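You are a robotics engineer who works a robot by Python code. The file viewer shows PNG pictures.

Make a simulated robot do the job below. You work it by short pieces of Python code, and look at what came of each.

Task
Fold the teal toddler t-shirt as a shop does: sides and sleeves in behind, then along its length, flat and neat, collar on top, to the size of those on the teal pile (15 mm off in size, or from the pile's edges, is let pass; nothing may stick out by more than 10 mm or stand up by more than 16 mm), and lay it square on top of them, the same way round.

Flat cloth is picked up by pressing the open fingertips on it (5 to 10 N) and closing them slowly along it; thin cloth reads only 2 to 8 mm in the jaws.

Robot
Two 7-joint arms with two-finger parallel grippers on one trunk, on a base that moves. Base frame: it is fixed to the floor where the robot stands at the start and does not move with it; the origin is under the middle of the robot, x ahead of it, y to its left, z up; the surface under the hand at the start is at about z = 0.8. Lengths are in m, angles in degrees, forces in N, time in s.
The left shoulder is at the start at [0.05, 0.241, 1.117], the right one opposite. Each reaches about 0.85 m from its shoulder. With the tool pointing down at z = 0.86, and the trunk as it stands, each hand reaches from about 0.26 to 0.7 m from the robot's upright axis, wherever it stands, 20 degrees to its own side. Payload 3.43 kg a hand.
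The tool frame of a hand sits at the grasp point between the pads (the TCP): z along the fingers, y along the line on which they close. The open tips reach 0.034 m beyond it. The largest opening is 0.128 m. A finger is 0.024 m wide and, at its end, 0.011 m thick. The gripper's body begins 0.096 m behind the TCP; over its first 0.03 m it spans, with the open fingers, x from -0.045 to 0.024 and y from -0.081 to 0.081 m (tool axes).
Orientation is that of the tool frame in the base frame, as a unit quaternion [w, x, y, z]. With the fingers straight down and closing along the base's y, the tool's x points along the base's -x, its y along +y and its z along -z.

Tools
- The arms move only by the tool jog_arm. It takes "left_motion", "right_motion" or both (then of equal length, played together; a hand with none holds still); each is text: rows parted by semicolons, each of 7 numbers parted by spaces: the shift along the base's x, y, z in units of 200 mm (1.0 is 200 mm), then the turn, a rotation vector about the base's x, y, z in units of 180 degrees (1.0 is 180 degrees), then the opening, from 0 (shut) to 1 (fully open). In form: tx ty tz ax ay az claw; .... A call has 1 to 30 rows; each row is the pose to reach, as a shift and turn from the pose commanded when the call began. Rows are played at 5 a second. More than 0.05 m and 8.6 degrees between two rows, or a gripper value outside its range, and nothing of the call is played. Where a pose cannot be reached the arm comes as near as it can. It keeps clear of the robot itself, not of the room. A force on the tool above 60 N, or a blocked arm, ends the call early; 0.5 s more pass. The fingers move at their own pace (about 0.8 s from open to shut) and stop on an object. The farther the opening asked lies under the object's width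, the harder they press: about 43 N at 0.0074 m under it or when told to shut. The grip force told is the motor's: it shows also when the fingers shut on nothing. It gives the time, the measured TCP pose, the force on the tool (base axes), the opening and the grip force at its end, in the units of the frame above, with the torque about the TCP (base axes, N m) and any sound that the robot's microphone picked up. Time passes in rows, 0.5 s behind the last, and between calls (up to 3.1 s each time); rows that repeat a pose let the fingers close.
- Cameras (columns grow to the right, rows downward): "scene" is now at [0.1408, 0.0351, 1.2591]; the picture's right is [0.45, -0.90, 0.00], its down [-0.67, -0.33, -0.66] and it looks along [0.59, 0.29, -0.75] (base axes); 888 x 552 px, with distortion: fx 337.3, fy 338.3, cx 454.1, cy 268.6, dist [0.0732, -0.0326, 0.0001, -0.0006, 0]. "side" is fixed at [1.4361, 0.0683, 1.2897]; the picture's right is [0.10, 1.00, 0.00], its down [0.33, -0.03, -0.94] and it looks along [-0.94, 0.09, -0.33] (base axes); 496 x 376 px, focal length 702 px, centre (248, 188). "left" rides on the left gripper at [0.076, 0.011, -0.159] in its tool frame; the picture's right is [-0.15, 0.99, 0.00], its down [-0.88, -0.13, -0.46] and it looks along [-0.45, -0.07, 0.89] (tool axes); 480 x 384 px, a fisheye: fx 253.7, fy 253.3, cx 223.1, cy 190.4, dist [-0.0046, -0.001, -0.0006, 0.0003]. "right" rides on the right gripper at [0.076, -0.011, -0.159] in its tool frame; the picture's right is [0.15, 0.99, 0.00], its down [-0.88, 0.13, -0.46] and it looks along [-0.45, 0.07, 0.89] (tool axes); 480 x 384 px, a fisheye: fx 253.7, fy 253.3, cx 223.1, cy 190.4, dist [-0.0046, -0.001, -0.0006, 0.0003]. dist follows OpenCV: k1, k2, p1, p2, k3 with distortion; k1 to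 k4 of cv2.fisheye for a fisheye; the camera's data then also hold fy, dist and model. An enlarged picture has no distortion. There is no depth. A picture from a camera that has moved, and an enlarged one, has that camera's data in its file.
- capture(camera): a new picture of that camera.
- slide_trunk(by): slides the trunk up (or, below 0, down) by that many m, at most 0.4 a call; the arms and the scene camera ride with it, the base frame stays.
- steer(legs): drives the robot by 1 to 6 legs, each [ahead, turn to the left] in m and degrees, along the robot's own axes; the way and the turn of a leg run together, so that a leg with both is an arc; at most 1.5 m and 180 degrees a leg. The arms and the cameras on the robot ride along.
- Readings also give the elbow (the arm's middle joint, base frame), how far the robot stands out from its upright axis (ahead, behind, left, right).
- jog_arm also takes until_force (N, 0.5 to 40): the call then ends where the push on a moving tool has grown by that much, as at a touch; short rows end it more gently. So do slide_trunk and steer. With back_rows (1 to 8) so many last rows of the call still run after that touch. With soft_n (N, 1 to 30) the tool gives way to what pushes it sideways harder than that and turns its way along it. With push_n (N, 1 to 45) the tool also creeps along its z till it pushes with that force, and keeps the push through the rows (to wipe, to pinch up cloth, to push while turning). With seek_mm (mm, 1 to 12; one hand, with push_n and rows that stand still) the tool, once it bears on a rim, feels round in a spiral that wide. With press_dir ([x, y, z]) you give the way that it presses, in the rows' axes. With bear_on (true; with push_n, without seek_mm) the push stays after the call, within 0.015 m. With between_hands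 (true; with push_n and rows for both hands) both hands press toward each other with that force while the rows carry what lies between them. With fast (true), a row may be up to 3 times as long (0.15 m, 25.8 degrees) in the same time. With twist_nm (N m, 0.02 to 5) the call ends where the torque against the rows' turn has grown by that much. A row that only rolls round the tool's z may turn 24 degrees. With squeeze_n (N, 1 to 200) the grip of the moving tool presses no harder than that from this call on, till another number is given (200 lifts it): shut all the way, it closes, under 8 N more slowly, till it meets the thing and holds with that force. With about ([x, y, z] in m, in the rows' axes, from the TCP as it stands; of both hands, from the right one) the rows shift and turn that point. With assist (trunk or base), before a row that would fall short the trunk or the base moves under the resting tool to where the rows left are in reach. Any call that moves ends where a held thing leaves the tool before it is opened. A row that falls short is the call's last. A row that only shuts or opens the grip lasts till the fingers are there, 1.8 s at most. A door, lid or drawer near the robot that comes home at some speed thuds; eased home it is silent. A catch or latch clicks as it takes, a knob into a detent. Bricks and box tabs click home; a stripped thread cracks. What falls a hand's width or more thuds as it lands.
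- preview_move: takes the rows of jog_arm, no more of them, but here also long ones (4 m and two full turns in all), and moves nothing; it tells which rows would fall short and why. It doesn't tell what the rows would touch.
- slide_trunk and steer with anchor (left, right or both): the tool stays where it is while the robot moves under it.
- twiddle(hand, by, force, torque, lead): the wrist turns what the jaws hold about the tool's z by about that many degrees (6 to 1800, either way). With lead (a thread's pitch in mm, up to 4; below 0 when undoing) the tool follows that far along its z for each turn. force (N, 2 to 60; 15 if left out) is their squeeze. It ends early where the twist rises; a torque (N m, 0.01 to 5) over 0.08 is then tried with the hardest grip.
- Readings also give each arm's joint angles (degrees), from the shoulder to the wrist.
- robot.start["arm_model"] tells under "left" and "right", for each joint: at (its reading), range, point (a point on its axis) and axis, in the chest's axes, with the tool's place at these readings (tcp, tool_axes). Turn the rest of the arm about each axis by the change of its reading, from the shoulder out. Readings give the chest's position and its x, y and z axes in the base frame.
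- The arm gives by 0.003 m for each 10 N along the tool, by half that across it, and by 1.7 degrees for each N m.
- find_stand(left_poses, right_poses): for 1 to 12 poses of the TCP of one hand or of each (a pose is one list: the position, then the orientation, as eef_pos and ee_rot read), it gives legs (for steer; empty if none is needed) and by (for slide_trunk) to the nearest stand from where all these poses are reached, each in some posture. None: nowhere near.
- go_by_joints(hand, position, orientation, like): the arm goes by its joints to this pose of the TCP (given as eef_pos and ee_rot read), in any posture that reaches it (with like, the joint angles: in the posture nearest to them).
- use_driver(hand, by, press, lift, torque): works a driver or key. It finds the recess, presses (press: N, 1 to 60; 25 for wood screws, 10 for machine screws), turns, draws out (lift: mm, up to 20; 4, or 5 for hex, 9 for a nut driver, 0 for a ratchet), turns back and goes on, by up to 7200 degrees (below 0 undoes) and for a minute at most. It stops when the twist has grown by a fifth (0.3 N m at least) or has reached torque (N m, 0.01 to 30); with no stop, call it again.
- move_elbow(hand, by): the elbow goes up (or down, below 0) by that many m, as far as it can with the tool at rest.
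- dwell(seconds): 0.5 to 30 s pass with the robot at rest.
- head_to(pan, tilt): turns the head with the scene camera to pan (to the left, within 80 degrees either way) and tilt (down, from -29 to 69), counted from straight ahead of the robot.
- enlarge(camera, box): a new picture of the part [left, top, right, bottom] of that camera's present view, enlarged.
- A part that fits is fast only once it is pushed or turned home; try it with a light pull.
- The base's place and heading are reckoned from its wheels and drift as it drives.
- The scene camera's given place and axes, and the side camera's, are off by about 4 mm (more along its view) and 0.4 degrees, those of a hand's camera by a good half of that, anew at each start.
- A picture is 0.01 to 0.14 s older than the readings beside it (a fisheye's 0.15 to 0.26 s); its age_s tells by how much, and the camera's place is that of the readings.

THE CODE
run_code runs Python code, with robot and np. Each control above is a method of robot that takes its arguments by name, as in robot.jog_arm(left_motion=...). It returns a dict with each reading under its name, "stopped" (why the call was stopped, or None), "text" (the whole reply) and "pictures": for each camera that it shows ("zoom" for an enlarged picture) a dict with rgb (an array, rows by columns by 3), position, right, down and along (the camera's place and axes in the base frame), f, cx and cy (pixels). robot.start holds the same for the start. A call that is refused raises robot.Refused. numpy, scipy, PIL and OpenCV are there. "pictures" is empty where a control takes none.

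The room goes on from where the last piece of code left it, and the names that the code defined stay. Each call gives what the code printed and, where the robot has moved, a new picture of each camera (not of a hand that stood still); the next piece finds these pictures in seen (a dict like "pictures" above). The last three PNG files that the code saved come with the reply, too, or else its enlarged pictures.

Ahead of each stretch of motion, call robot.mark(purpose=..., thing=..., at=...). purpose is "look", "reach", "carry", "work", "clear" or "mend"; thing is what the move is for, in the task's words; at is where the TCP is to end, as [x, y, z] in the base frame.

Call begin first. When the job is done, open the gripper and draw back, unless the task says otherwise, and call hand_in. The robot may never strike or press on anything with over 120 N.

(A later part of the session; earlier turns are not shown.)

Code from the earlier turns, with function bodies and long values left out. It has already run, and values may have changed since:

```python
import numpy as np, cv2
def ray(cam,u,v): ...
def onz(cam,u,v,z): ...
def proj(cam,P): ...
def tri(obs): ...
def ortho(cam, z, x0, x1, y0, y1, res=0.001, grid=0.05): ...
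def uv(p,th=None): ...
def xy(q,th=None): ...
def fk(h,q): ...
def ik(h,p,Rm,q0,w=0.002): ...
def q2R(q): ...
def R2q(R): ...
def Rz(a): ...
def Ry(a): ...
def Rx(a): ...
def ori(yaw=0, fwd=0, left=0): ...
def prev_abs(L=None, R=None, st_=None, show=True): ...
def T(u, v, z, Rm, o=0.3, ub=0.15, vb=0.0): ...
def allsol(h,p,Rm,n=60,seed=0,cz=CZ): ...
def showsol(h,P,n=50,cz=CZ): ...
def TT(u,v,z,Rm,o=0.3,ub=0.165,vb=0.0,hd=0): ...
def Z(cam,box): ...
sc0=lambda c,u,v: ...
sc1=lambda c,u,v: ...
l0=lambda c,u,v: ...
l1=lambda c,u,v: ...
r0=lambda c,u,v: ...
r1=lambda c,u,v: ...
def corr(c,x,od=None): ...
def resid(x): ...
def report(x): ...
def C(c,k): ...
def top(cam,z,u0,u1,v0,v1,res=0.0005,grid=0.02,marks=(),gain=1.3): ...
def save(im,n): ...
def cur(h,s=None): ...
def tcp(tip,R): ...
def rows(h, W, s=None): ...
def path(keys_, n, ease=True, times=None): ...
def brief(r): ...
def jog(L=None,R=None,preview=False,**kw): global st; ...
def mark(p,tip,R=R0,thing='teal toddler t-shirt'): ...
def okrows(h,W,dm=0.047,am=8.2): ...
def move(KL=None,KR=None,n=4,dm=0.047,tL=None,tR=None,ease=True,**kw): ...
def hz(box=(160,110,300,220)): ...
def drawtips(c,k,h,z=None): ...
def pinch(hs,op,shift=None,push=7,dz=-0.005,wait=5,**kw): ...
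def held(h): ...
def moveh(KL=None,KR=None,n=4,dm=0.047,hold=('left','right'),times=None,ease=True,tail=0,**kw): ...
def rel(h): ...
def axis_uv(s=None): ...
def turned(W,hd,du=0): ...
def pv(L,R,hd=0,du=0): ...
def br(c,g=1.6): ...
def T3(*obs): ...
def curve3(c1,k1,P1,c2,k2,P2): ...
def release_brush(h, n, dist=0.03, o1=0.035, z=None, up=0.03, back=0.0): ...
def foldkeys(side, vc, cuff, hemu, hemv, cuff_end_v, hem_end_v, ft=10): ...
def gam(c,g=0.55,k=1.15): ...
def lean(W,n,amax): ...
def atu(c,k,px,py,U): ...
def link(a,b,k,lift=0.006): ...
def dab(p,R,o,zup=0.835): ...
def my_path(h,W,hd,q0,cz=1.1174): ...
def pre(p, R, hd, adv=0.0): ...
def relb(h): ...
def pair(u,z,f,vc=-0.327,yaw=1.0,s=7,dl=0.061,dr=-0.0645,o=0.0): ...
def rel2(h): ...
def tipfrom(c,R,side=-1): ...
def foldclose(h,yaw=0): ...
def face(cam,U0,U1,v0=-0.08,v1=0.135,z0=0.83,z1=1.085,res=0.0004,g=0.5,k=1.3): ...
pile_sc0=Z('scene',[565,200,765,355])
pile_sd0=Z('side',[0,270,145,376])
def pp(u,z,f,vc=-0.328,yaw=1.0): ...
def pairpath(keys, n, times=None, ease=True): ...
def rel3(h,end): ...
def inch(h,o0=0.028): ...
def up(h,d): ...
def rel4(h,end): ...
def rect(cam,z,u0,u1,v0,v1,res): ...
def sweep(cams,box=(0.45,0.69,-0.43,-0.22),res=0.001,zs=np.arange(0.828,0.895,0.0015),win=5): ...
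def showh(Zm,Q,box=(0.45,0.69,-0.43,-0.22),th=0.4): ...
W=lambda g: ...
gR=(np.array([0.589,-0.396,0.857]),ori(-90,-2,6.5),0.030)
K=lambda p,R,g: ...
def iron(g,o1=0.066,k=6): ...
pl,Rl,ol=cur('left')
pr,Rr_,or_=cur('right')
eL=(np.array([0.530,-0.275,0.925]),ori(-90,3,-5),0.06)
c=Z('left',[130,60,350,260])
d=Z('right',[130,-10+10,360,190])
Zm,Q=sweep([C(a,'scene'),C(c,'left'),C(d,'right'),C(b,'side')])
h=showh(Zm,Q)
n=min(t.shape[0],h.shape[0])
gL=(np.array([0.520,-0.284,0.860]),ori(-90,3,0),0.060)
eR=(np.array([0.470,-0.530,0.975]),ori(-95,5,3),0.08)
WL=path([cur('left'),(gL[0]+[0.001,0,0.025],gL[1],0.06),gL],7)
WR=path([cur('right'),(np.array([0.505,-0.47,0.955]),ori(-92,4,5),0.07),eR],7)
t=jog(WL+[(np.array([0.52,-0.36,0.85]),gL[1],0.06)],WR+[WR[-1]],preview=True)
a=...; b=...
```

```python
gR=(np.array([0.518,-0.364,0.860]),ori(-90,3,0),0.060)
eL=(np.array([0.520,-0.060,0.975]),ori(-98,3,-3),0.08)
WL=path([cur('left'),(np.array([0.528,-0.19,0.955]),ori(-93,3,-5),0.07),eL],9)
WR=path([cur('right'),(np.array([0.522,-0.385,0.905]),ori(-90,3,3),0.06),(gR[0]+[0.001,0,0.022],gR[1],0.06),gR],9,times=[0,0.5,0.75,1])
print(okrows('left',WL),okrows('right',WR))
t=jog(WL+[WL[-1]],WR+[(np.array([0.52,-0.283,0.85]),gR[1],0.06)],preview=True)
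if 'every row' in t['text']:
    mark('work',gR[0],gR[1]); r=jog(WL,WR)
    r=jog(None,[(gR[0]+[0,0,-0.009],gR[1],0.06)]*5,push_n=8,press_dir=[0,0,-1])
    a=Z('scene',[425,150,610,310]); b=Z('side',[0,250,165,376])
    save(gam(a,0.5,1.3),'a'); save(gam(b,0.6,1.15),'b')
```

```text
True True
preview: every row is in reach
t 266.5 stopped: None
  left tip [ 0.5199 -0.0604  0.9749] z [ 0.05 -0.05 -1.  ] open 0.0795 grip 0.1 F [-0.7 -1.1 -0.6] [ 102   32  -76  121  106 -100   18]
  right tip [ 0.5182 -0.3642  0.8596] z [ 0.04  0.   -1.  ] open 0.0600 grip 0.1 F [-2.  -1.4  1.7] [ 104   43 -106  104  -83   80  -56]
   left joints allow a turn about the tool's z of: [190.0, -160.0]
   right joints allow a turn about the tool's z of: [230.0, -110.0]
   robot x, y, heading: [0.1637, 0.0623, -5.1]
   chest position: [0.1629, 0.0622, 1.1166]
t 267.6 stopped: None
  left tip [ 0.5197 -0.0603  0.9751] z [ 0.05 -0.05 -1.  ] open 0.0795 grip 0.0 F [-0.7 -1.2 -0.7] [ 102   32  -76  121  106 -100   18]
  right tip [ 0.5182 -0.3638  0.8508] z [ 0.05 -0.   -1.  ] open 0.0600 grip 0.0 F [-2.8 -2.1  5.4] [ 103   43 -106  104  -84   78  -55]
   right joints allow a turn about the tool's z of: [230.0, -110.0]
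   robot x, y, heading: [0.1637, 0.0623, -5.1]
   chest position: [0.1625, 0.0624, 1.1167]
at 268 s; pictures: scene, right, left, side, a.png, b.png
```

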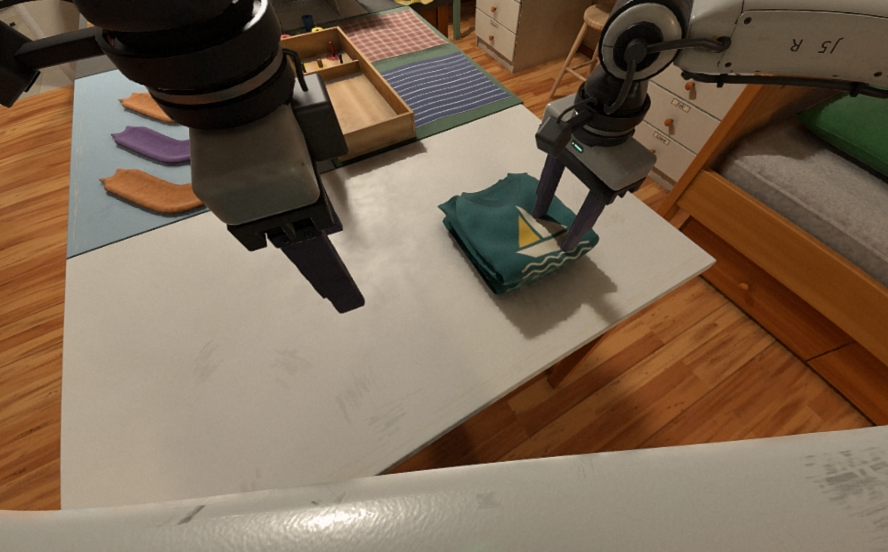

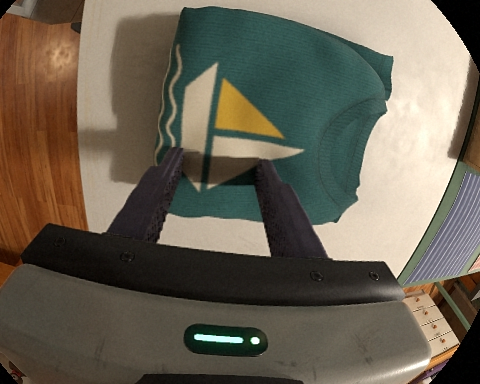

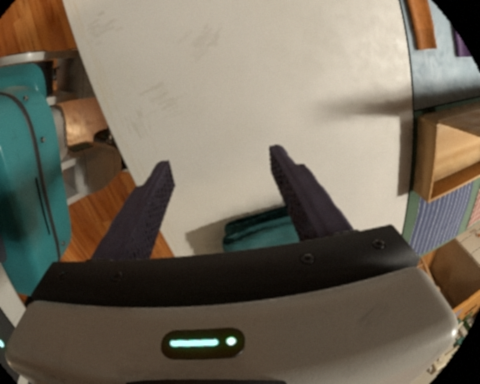

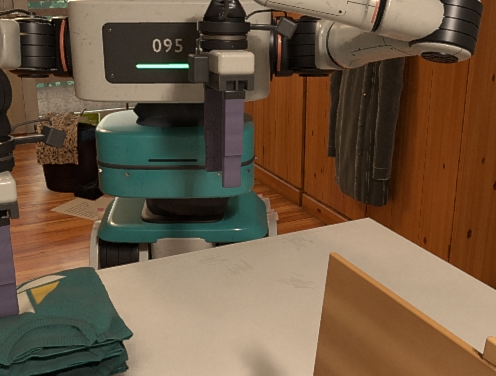

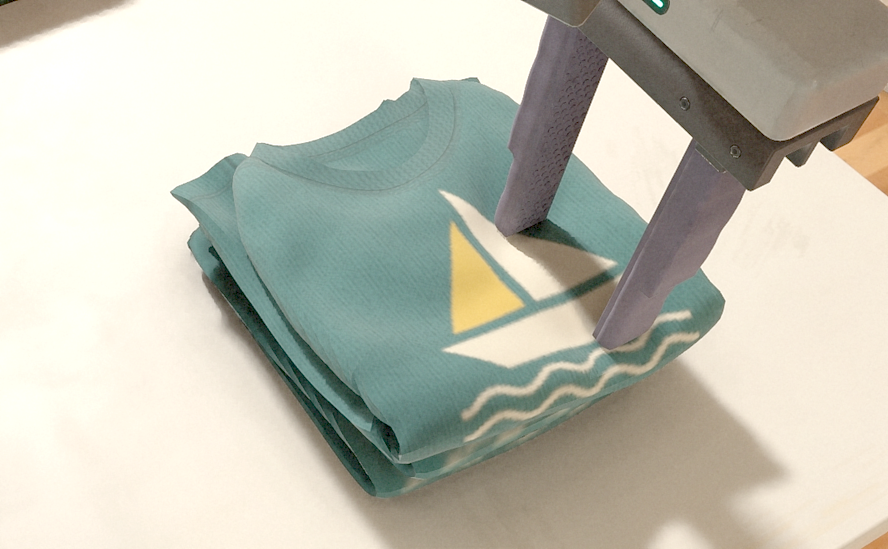

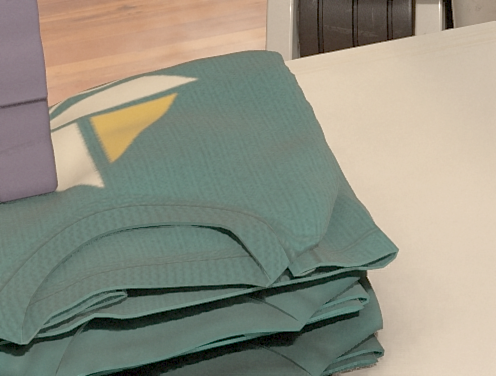

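```python
p,R,o=cur('right'); Rp=ori(-90,3,0)
W=[(p+[0,0,0.012],Rp,0.06),(p+[0,0.006,0.026],Rp,0.06)]
for u_,v_,z_ in[(0.519,-0.327,0.8505),(0.521,-0.291,0.8505),(0.546,-0.264,0.851)]:
    q=np.array([u_,v_,z_])
    W+=[(q+[0,-0.004,0.028],Rp,0.06),(q+[0,0,0.012],Rp,0.06),(q,Rp,0.06),(q,Rp,0.06),(q,Rp,0.06),(q+[0,0,0.014],Rp,0.06),(q+[0,0.003,0.028],Rp,0.06)]
eR=(np.array([0.53,-0.40,0.945]),ori(-90,3,4),0.08)
W+=path([W[-1],(np.array([0.54,-0.30,0.92]),Rp,0.07),eR],6,False)+[eR]
print(len(W),okrows('right',W)); t=jog(None,W,preview=True)
if 'every row' in t['text']:
    mark('work',np.array([0.546,-0.264,0.851]),Rp); r=jog(None,W[:23]); 
    mark('clear',eR[0],eR[1]); r=moveh(None,[(np.array([0.54,-0.30,0.92]),Rp,0.07),eR],n=6,hold=())
    a=Z('scene',[425,150,610,310]); b=Z('side',[0,250,165,376]); d=Z('right',[130,0,360,200])
    Zm,Q=sweep([C(a,'scene'),C(d,'right'),C(b,'side')])
    t=top(C(d,'right'),0.856,0.45,0.69,-0.43,-0.22,0.001/2.4,0.02,gain=1.7); h=showh(Zm,Q); n=min(t.shape[0],h.shape[0])
    save(gam(a,0.5,1.3),'a'); save(gam(b,0.6,1.15),'b'); save(np.hstack([t[:n],h[:n]]),'c')
```

```text
30 True
preview: every row is in reach
t 276.4 stopped: None
  left tip [ 0.5199 -0.0605  0.975 ] z [ 0.05 -0.05 -1.  ] open 0.0795 grip 0.1 F [-0.2  0.4  0.2] [ 102   32  -77  121  105 -100   18]
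  right tip [ 0.5462 -0.2614  0.8761] z [ 0.05  0.   -1.  ] open 0.0600 grip 0.0 F [-3.  -0.9 -1.3] [ 104   28 -102  102  -81   80  -42]
   right joints allow a turn about the tool's z of: [230.0, -130.0]
   robot x, y, heading: [0.1637, 0.0623, -5.1]
   chest position: [0.1629, 0.0622, 1.1179]
rows 6
t 278.2 stopped: None
  left tip [ 0.52   -0.0604  0.9751] z [ 0.05 -0.05 -1.  ] open 0.0795 grip 0.1 F [-0.7  0.1 -0.4] [ 102   32  -76  121  106 -100   18]
  right tip [ 0.529  -0.3998  0.9455] z [ 0.05  0.07 -1.  ] open 0.0801 grip 0.0 F [-1.7  0.4  0.9] [109  45 -99  93 -74  89 -68]
   right joints allow a turn about the tool's z of: [250.0, -100.0]
   robot x, y, heading: [0.1637, 0.0623, -5.1]
   chest position: [0.1629, 0.0624, 1.1171]
at 278 s; pictures: scene, right, side, a.png, b.png, c.png
```

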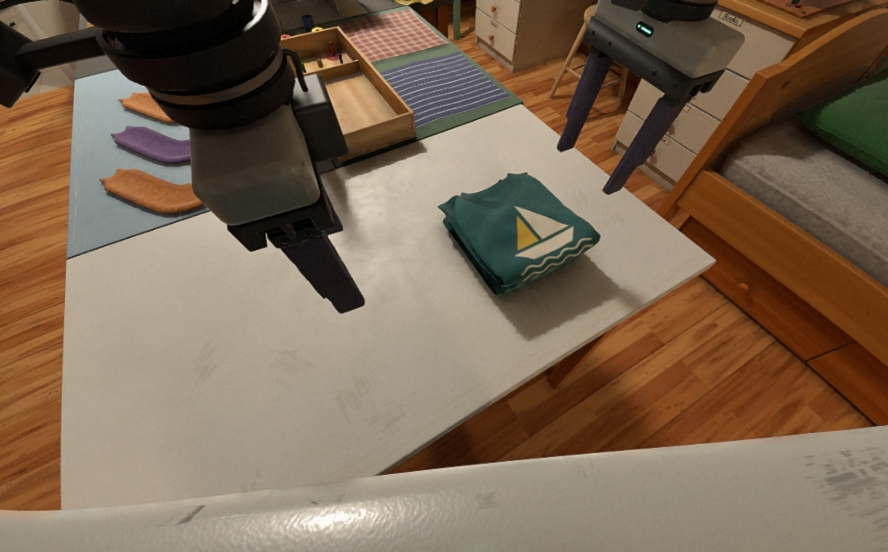

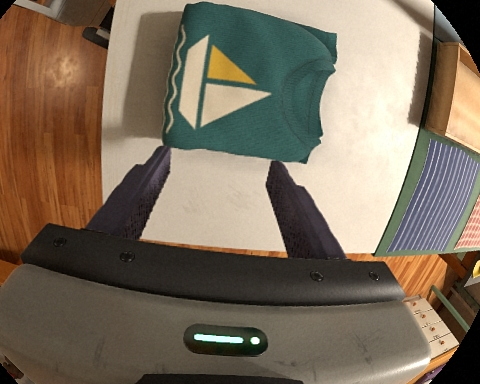

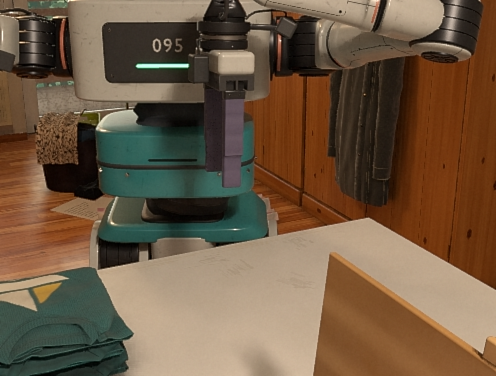

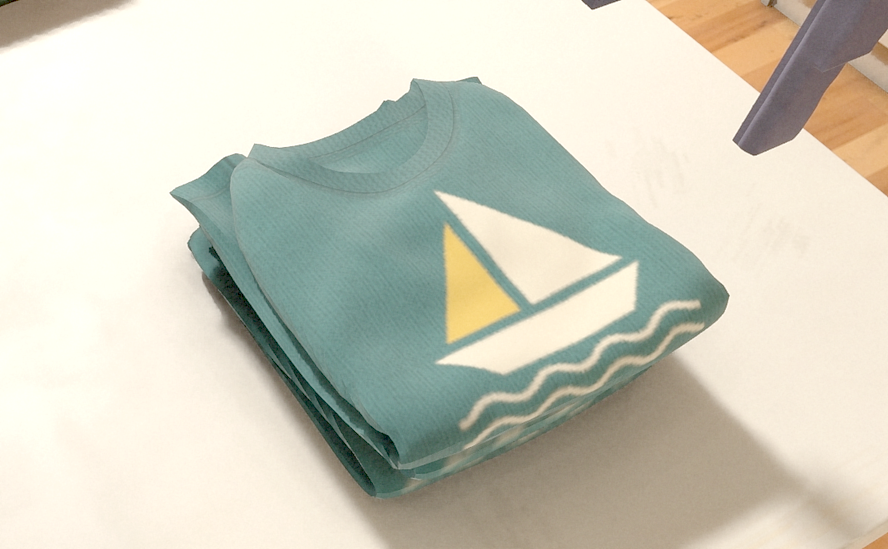

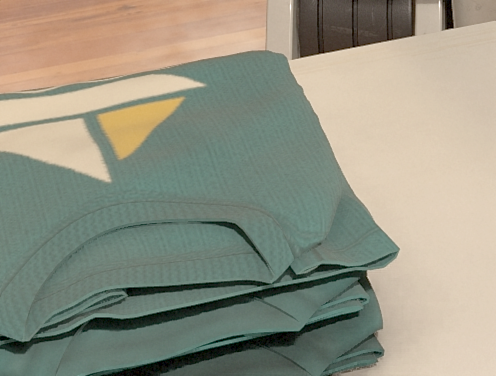

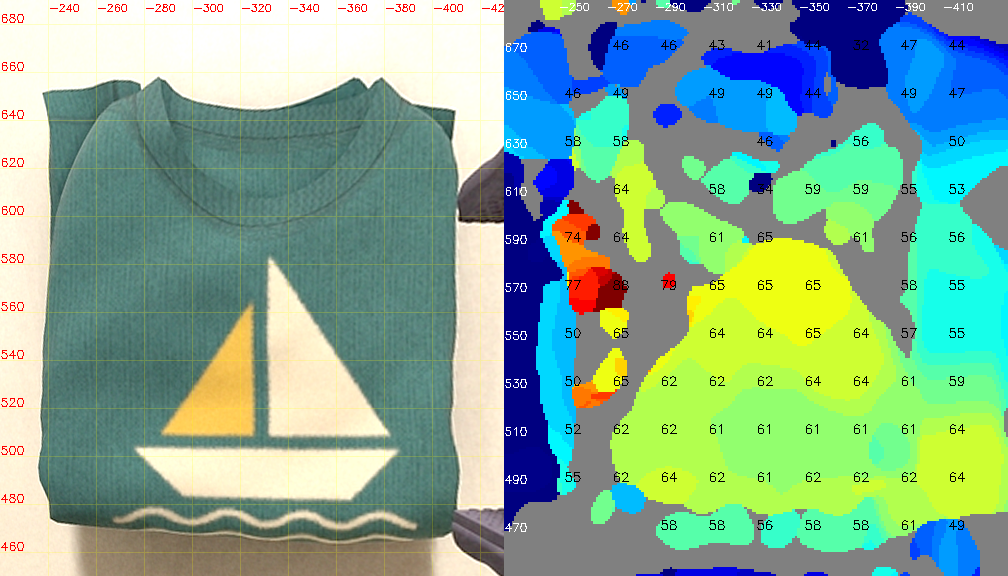

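```python
d=Z('right',[150,0,350,175]); save(gam(d,0.55,1.2),'b')
t0=top(C(pile_sc0,'scene'),0.834,0.44,0.70,-0.44,-0.21,0.0005,0.02,gain=1.7)
t1=top(C(d,'right'),0.852,0.44,0.70,-0.44,-0.21,0.0005,0.02,gain=1.7)
t2=top(C(a,'scene'),0.852,0.44,0.70,-0.44,-0.21,0.0005,0.02,gain=1.7)
save(np.hstack([t0,t1,t2]),'a')
b0=Z('side',[0,270,145,376]); save(np.hstack([gam(pile_sd0,0.6,1.15),gam(b0,0.6,1.15)]),'c')
```

```text
at 278 s; pictures: b.png, a.png, c.png
```

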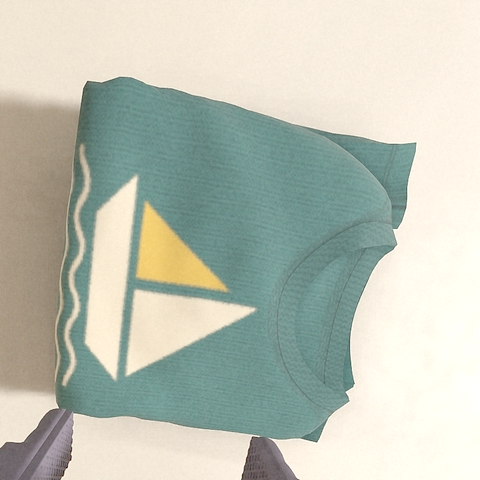

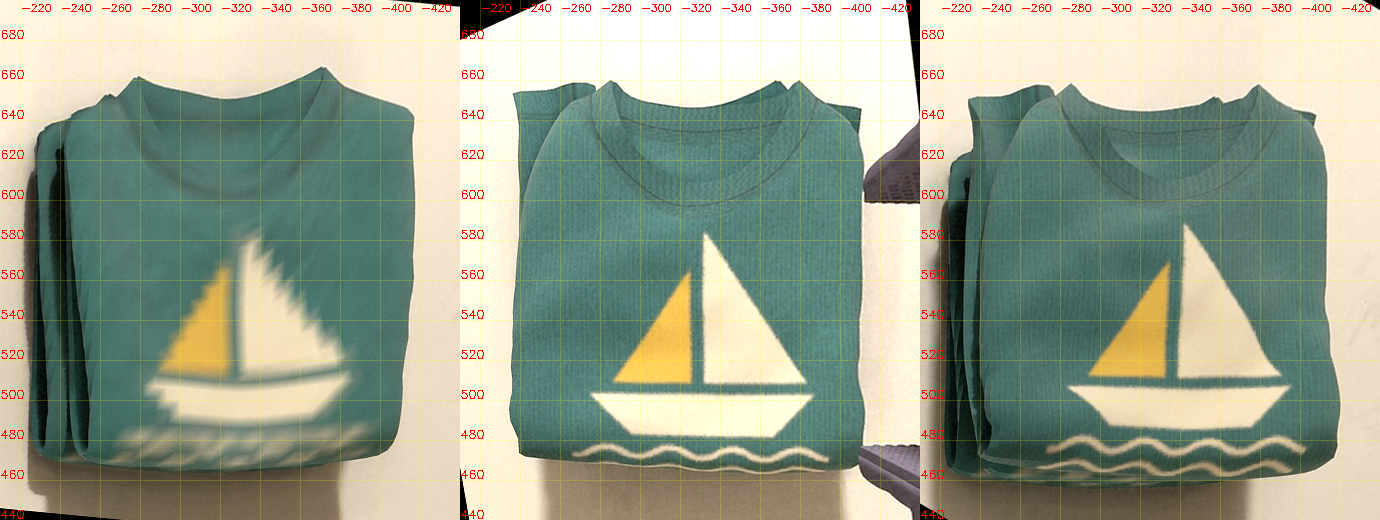

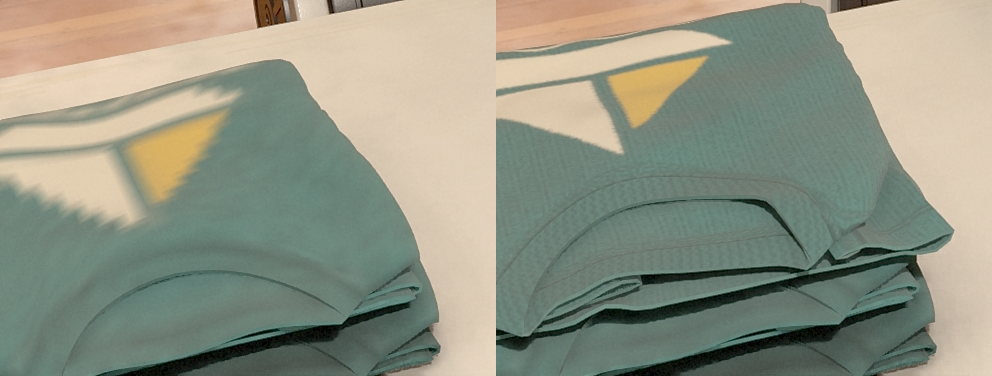

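```python
eR=(np.array([0.455,-0.505,1.005]),ori(-97,6,3),0.10)
W=path([cur('right'),eR],6); t=jog(None,W,preview=True)
if 'every row' in t['text']:
    mark('clear',eR[0],eR[1]); r=jog(None,W)
    a=Z('scene',[425,150,610,310]); b=Z('side',[0,250,165,376]); d=Z('right',[170,0,380,130])
    save(gam(a,0.55,1.2),'a'); save(gam(d,0.55,1.2),'b')
```

```text
preview: every row is in reach
t 280.0 stopped: None
  left tip [ 0.5199 -0.0605  0.9751] z [ 0.05 -0.05 -1.  ] open 0.0795 grip 0.1 F [-0.6  0.3 -1. ] [ 102   32  -76  121  106 -100   18]
  right tip [ 0.4553 -0.5052  1.0048] z [ 0.11  0.05 -0.99] open 0.1011 grip 0.0 F [ 0.5 -0.8 -1.8] [117  62 -98  94 -74  99 -75]
   right joints allow a turn about the tool's z of: [250.0, -90.0]
   robot x, y, heading: [0.1637, 0.0623, -5.1]
   chest position: [0.1629, 0.0622, 1.1161]
at 280 s; pictures: scene, right, side, a.png, b.png
```

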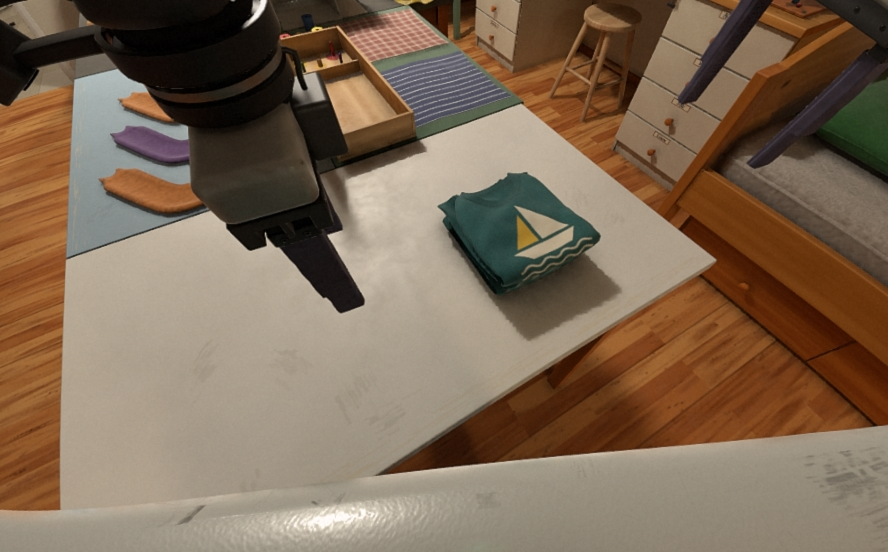

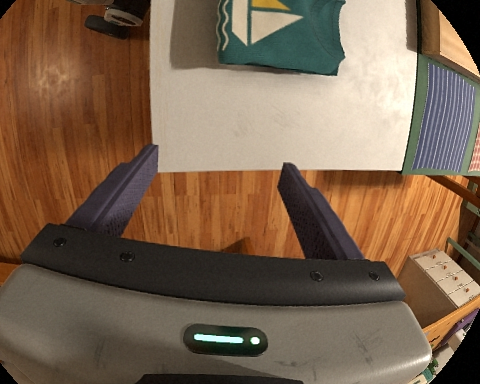

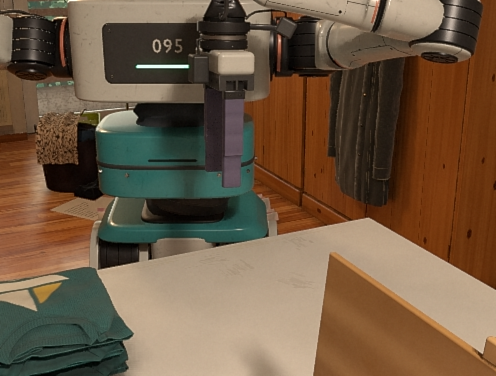

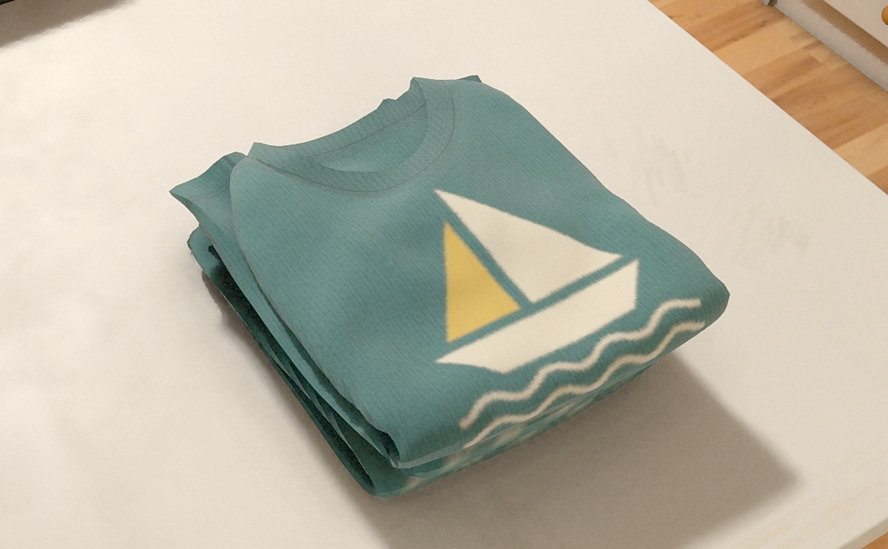

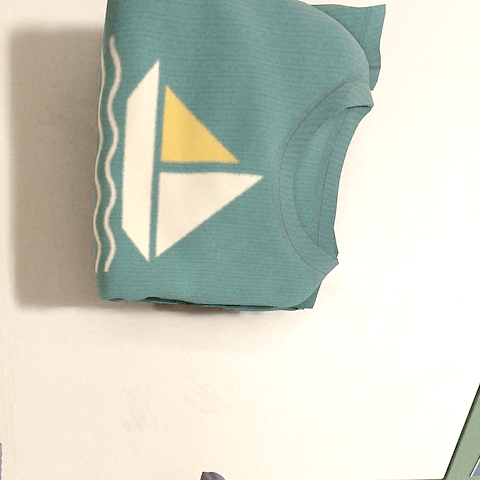

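Request:
hand_in()

```text
Handed in.
```

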